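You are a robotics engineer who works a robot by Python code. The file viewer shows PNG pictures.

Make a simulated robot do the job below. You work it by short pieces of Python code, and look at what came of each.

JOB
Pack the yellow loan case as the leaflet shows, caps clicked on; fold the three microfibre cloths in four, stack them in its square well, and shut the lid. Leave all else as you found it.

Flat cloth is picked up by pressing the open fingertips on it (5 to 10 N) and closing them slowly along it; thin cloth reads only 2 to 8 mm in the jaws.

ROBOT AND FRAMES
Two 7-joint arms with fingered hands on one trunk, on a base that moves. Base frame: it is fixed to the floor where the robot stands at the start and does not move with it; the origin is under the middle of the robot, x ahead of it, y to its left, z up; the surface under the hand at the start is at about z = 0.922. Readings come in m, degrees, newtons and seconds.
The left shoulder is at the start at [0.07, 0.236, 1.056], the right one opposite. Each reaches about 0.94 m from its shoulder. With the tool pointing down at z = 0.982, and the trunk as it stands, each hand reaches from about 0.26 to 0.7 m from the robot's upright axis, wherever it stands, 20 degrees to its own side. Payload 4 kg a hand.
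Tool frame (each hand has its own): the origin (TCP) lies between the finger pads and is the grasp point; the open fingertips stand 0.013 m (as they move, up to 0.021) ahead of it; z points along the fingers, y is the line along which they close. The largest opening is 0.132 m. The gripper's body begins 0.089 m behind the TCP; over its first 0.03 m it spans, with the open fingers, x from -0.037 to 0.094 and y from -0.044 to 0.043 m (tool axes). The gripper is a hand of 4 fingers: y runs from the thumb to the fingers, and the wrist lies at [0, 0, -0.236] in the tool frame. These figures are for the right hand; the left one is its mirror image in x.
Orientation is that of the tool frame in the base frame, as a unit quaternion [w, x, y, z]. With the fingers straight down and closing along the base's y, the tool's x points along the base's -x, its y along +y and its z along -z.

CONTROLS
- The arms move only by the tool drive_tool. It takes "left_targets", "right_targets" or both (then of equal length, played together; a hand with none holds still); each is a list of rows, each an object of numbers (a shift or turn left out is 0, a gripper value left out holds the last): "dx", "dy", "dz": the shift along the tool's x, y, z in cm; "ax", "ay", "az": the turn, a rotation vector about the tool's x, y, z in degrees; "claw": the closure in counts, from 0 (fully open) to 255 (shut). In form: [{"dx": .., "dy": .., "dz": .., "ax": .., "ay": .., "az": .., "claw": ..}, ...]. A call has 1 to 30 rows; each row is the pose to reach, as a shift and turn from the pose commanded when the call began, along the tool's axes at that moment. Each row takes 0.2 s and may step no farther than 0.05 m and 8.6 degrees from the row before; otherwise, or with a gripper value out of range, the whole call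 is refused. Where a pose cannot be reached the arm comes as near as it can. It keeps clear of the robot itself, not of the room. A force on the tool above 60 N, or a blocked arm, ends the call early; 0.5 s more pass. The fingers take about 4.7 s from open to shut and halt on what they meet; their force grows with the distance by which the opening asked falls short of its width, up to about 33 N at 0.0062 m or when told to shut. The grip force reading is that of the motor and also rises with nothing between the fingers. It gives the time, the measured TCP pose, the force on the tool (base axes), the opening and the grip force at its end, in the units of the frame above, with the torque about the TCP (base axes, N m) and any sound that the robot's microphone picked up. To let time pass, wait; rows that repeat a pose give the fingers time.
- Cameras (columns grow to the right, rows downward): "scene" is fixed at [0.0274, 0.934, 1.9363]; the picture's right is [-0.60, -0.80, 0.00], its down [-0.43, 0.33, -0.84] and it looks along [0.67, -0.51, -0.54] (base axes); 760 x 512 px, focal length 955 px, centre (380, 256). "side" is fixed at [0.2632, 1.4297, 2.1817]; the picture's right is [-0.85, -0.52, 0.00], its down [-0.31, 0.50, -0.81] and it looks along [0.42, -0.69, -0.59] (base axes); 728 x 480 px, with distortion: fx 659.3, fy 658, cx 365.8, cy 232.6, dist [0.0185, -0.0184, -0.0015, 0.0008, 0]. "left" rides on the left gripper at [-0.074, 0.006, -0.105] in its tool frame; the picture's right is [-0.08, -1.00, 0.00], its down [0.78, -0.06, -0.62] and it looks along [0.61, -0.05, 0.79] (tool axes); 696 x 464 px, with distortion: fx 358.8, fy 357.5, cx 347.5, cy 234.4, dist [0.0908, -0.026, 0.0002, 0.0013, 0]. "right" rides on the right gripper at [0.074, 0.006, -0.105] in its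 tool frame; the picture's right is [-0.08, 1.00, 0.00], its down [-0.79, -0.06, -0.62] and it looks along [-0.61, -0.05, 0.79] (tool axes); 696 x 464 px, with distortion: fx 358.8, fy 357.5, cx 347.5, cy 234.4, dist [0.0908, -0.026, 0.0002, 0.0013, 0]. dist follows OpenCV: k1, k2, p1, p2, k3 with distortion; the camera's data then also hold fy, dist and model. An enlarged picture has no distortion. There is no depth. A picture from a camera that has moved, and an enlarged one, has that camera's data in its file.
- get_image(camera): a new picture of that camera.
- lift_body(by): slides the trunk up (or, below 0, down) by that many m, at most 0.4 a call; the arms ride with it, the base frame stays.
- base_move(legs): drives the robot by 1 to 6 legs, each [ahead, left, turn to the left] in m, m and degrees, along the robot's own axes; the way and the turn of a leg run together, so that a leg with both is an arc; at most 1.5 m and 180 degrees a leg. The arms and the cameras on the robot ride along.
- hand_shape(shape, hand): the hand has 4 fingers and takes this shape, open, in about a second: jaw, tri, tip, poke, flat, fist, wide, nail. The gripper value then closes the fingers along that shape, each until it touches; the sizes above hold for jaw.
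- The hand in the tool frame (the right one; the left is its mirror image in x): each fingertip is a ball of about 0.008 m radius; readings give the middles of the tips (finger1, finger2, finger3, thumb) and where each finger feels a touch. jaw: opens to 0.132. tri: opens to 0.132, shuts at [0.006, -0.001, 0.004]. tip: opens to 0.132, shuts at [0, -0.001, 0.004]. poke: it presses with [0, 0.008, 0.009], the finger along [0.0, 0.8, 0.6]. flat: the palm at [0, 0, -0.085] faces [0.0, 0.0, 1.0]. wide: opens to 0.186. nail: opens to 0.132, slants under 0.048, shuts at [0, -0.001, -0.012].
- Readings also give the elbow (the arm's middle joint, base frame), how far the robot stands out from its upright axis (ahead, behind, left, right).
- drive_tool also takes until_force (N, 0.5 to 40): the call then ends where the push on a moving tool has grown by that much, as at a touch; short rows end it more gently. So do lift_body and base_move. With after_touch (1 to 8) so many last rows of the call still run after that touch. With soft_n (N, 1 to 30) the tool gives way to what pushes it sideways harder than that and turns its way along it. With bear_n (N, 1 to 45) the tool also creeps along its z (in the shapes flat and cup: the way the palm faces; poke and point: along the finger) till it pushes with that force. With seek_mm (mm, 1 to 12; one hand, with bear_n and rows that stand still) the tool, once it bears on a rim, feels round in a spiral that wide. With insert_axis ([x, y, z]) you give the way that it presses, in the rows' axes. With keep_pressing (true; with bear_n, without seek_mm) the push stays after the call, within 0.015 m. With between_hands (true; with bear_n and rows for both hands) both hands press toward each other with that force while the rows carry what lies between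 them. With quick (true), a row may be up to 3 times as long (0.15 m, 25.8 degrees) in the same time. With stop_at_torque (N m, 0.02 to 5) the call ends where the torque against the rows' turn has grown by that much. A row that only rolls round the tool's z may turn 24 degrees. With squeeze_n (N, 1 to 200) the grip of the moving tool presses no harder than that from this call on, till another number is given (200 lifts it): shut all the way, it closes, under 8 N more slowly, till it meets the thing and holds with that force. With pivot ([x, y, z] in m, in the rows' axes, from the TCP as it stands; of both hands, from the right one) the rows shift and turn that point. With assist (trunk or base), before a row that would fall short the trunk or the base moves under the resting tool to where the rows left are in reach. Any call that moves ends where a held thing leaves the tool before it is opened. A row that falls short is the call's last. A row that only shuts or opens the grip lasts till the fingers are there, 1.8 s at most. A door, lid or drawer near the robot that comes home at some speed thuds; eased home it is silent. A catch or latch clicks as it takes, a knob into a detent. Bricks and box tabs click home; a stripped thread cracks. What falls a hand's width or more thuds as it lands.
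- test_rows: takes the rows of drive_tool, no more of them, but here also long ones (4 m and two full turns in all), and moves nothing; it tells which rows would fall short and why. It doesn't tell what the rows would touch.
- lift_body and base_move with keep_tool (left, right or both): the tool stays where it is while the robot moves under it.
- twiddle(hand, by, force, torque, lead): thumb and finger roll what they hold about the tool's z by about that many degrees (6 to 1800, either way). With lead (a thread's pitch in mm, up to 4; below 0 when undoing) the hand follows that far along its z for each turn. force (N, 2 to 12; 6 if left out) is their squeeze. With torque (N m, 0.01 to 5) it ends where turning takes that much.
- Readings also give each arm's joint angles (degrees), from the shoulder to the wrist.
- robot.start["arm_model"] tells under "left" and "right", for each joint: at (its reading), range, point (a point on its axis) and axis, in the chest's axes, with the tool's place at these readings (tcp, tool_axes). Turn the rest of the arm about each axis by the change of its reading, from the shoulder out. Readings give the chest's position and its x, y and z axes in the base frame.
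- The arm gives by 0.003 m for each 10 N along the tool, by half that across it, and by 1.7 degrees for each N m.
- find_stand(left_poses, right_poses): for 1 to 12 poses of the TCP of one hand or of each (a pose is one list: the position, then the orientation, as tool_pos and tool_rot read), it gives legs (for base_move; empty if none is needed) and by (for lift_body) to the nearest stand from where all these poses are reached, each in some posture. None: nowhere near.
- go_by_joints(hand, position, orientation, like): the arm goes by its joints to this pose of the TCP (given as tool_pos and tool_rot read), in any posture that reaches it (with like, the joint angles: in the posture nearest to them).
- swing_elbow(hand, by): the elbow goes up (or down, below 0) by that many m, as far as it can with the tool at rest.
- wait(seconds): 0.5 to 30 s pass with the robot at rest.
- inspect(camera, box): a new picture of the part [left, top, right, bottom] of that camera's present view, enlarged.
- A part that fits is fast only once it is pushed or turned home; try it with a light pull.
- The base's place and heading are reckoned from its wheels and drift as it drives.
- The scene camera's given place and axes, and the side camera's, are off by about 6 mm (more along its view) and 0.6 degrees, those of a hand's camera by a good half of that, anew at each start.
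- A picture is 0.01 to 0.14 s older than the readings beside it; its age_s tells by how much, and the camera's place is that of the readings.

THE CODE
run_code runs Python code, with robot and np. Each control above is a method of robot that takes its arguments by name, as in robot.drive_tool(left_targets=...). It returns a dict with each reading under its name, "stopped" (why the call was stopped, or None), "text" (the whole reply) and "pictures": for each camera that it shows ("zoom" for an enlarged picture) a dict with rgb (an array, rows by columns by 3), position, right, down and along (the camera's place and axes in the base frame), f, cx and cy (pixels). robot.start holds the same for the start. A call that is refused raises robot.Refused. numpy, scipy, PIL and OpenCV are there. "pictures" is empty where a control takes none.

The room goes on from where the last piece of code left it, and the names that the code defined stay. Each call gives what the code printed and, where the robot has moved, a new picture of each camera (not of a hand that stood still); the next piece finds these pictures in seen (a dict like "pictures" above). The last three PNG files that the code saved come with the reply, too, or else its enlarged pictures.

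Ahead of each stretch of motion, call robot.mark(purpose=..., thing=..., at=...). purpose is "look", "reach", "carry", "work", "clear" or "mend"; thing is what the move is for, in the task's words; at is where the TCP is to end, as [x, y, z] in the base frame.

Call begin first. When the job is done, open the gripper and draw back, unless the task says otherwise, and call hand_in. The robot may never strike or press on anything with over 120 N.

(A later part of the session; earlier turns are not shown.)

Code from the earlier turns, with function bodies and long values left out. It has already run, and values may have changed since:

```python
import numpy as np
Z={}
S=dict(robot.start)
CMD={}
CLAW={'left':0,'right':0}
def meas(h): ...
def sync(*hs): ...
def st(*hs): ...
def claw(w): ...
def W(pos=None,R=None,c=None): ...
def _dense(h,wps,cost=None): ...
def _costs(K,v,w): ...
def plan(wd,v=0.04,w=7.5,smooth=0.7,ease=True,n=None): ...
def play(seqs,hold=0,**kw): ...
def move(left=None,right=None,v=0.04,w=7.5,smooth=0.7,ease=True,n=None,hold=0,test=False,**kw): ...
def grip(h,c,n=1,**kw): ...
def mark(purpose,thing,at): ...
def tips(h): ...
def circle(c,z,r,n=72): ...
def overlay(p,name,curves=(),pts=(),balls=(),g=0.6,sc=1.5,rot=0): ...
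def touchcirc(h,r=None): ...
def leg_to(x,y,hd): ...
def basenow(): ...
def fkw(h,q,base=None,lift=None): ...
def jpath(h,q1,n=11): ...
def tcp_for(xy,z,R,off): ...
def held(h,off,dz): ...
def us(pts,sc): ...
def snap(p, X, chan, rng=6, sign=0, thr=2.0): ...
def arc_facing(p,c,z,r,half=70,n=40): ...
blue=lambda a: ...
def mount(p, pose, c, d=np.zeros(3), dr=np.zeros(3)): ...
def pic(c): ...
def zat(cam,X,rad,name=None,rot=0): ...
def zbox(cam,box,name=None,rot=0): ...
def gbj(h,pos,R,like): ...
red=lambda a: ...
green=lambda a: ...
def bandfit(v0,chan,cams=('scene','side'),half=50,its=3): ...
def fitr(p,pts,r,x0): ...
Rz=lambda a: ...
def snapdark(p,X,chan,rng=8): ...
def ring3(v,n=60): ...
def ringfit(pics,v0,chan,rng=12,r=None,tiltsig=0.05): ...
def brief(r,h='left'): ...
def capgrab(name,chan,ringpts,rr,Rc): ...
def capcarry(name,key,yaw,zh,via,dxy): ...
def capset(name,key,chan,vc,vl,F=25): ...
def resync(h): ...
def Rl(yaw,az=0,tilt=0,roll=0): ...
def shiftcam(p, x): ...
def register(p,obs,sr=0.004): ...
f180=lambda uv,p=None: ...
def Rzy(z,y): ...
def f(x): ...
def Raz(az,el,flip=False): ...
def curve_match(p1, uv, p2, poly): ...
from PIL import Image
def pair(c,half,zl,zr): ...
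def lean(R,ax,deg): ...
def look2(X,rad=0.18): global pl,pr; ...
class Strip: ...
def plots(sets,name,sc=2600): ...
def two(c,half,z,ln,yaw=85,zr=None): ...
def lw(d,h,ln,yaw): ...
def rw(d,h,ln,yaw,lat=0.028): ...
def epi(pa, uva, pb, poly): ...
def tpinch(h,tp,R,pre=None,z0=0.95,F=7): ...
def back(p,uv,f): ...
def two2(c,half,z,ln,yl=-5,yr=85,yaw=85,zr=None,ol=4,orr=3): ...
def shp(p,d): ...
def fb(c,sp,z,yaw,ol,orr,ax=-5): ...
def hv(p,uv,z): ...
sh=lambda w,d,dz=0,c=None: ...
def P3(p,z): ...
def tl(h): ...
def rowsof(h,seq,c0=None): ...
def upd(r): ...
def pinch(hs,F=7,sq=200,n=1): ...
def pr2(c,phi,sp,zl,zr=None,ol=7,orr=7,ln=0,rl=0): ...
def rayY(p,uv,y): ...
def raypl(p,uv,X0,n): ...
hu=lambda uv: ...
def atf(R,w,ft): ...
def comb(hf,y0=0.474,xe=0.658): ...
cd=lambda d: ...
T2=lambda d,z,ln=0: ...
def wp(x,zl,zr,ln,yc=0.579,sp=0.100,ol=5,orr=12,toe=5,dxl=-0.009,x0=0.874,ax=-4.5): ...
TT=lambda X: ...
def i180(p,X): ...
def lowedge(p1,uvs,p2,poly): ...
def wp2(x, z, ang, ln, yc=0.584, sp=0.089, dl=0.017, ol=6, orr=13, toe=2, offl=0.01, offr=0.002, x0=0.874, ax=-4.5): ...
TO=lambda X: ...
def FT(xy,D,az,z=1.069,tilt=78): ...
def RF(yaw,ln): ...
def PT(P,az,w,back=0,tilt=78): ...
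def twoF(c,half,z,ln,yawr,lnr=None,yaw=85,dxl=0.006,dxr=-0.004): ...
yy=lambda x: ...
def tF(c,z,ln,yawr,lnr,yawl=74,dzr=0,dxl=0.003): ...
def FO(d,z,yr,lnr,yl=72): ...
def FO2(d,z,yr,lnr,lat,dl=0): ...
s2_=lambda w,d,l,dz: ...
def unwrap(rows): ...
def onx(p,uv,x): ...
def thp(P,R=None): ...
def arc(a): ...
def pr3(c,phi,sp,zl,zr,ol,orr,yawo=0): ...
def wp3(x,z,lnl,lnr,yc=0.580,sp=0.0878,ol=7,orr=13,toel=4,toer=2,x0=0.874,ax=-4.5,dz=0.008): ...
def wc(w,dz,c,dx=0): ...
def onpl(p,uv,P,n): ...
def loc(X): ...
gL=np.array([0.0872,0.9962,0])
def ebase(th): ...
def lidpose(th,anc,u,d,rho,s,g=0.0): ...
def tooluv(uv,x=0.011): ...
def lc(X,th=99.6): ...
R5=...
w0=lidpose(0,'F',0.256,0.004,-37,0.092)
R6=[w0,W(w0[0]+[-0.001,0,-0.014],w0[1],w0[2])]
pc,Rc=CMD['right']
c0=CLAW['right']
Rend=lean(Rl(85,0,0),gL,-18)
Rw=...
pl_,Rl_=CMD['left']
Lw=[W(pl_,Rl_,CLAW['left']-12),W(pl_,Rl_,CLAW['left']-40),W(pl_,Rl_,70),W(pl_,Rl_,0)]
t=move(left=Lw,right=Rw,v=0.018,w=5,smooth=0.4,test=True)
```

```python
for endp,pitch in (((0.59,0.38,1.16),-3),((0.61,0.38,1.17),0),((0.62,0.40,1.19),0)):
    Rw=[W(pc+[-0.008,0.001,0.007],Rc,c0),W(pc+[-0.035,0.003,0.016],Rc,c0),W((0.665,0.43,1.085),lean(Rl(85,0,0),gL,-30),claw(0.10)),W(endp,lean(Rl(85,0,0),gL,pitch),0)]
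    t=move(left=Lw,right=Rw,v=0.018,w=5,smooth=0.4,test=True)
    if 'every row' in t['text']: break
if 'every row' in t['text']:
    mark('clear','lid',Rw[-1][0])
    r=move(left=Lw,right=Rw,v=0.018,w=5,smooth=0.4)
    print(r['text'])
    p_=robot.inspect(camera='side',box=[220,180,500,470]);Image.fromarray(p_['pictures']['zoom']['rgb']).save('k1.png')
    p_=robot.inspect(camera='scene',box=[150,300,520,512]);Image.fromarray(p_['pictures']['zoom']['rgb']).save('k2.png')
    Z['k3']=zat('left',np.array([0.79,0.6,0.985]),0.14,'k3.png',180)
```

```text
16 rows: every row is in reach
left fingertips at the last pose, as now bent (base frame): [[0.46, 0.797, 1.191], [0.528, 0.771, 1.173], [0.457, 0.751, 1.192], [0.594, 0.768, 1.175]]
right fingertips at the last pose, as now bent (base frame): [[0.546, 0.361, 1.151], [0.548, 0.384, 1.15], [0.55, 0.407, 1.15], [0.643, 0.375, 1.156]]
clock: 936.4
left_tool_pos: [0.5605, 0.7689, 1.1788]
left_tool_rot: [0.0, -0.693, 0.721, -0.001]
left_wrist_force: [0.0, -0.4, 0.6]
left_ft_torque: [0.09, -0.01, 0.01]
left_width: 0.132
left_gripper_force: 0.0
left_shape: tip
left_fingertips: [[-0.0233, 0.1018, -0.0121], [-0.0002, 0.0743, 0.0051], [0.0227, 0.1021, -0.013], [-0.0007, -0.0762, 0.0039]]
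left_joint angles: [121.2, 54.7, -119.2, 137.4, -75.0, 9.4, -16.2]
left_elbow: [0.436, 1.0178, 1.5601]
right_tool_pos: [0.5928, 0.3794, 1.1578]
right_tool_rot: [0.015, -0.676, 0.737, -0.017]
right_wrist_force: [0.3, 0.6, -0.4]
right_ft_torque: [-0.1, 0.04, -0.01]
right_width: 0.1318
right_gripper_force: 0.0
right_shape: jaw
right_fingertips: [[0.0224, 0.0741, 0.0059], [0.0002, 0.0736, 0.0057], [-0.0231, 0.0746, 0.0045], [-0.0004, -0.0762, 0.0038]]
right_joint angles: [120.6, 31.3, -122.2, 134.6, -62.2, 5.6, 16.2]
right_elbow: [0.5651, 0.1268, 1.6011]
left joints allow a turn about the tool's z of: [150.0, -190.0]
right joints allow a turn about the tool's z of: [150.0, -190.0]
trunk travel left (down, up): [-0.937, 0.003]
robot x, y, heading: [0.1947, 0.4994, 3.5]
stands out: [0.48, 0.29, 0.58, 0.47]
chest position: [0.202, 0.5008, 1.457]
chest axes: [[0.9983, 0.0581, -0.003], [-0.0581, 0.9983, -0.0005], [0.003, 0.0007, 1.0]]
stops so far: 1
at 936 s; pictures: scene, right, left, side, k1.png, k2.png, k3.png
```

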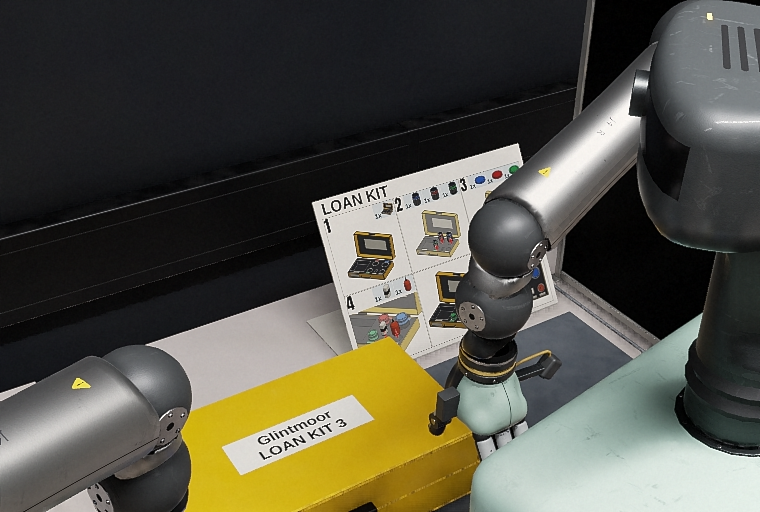

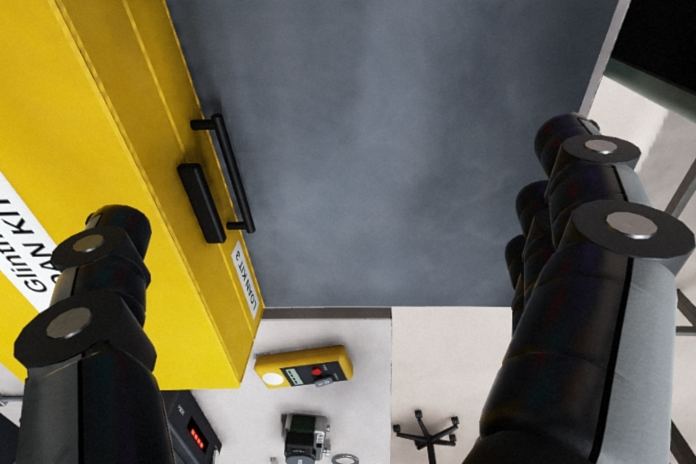

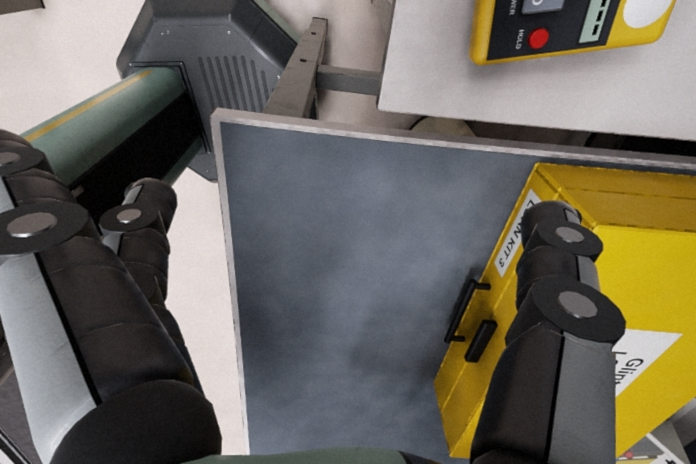

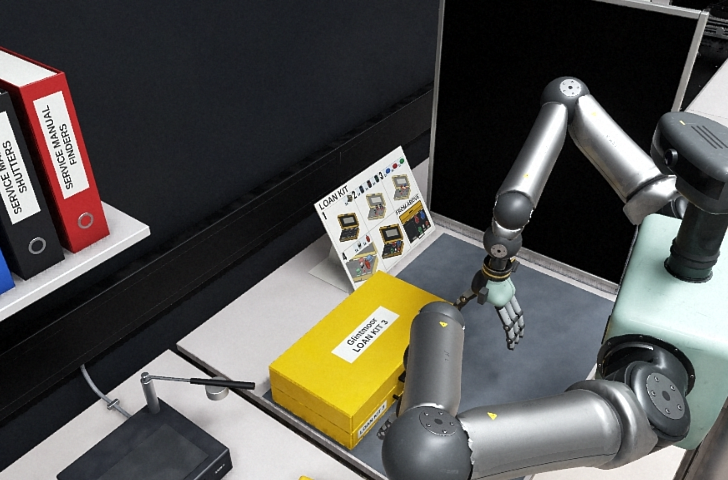

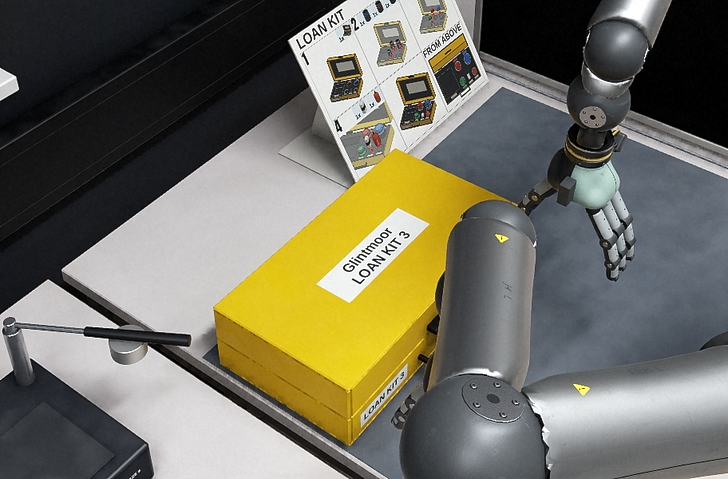

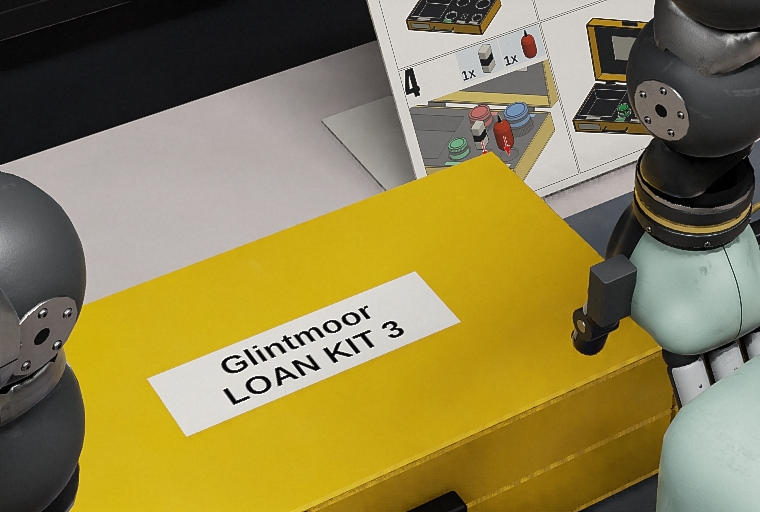

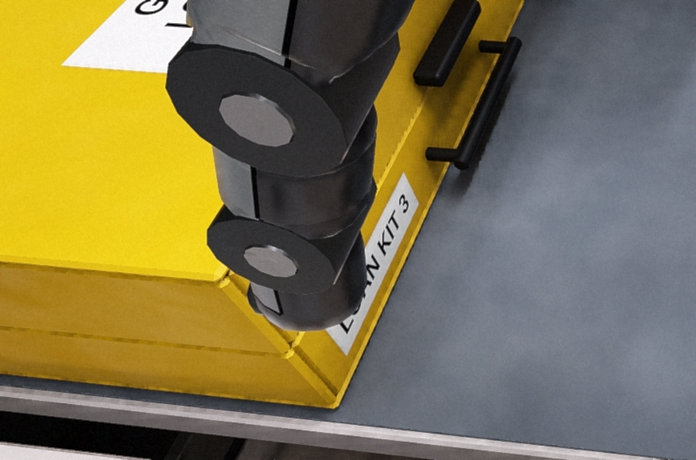

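Request:
hand_in()

```text
Handed in.
```

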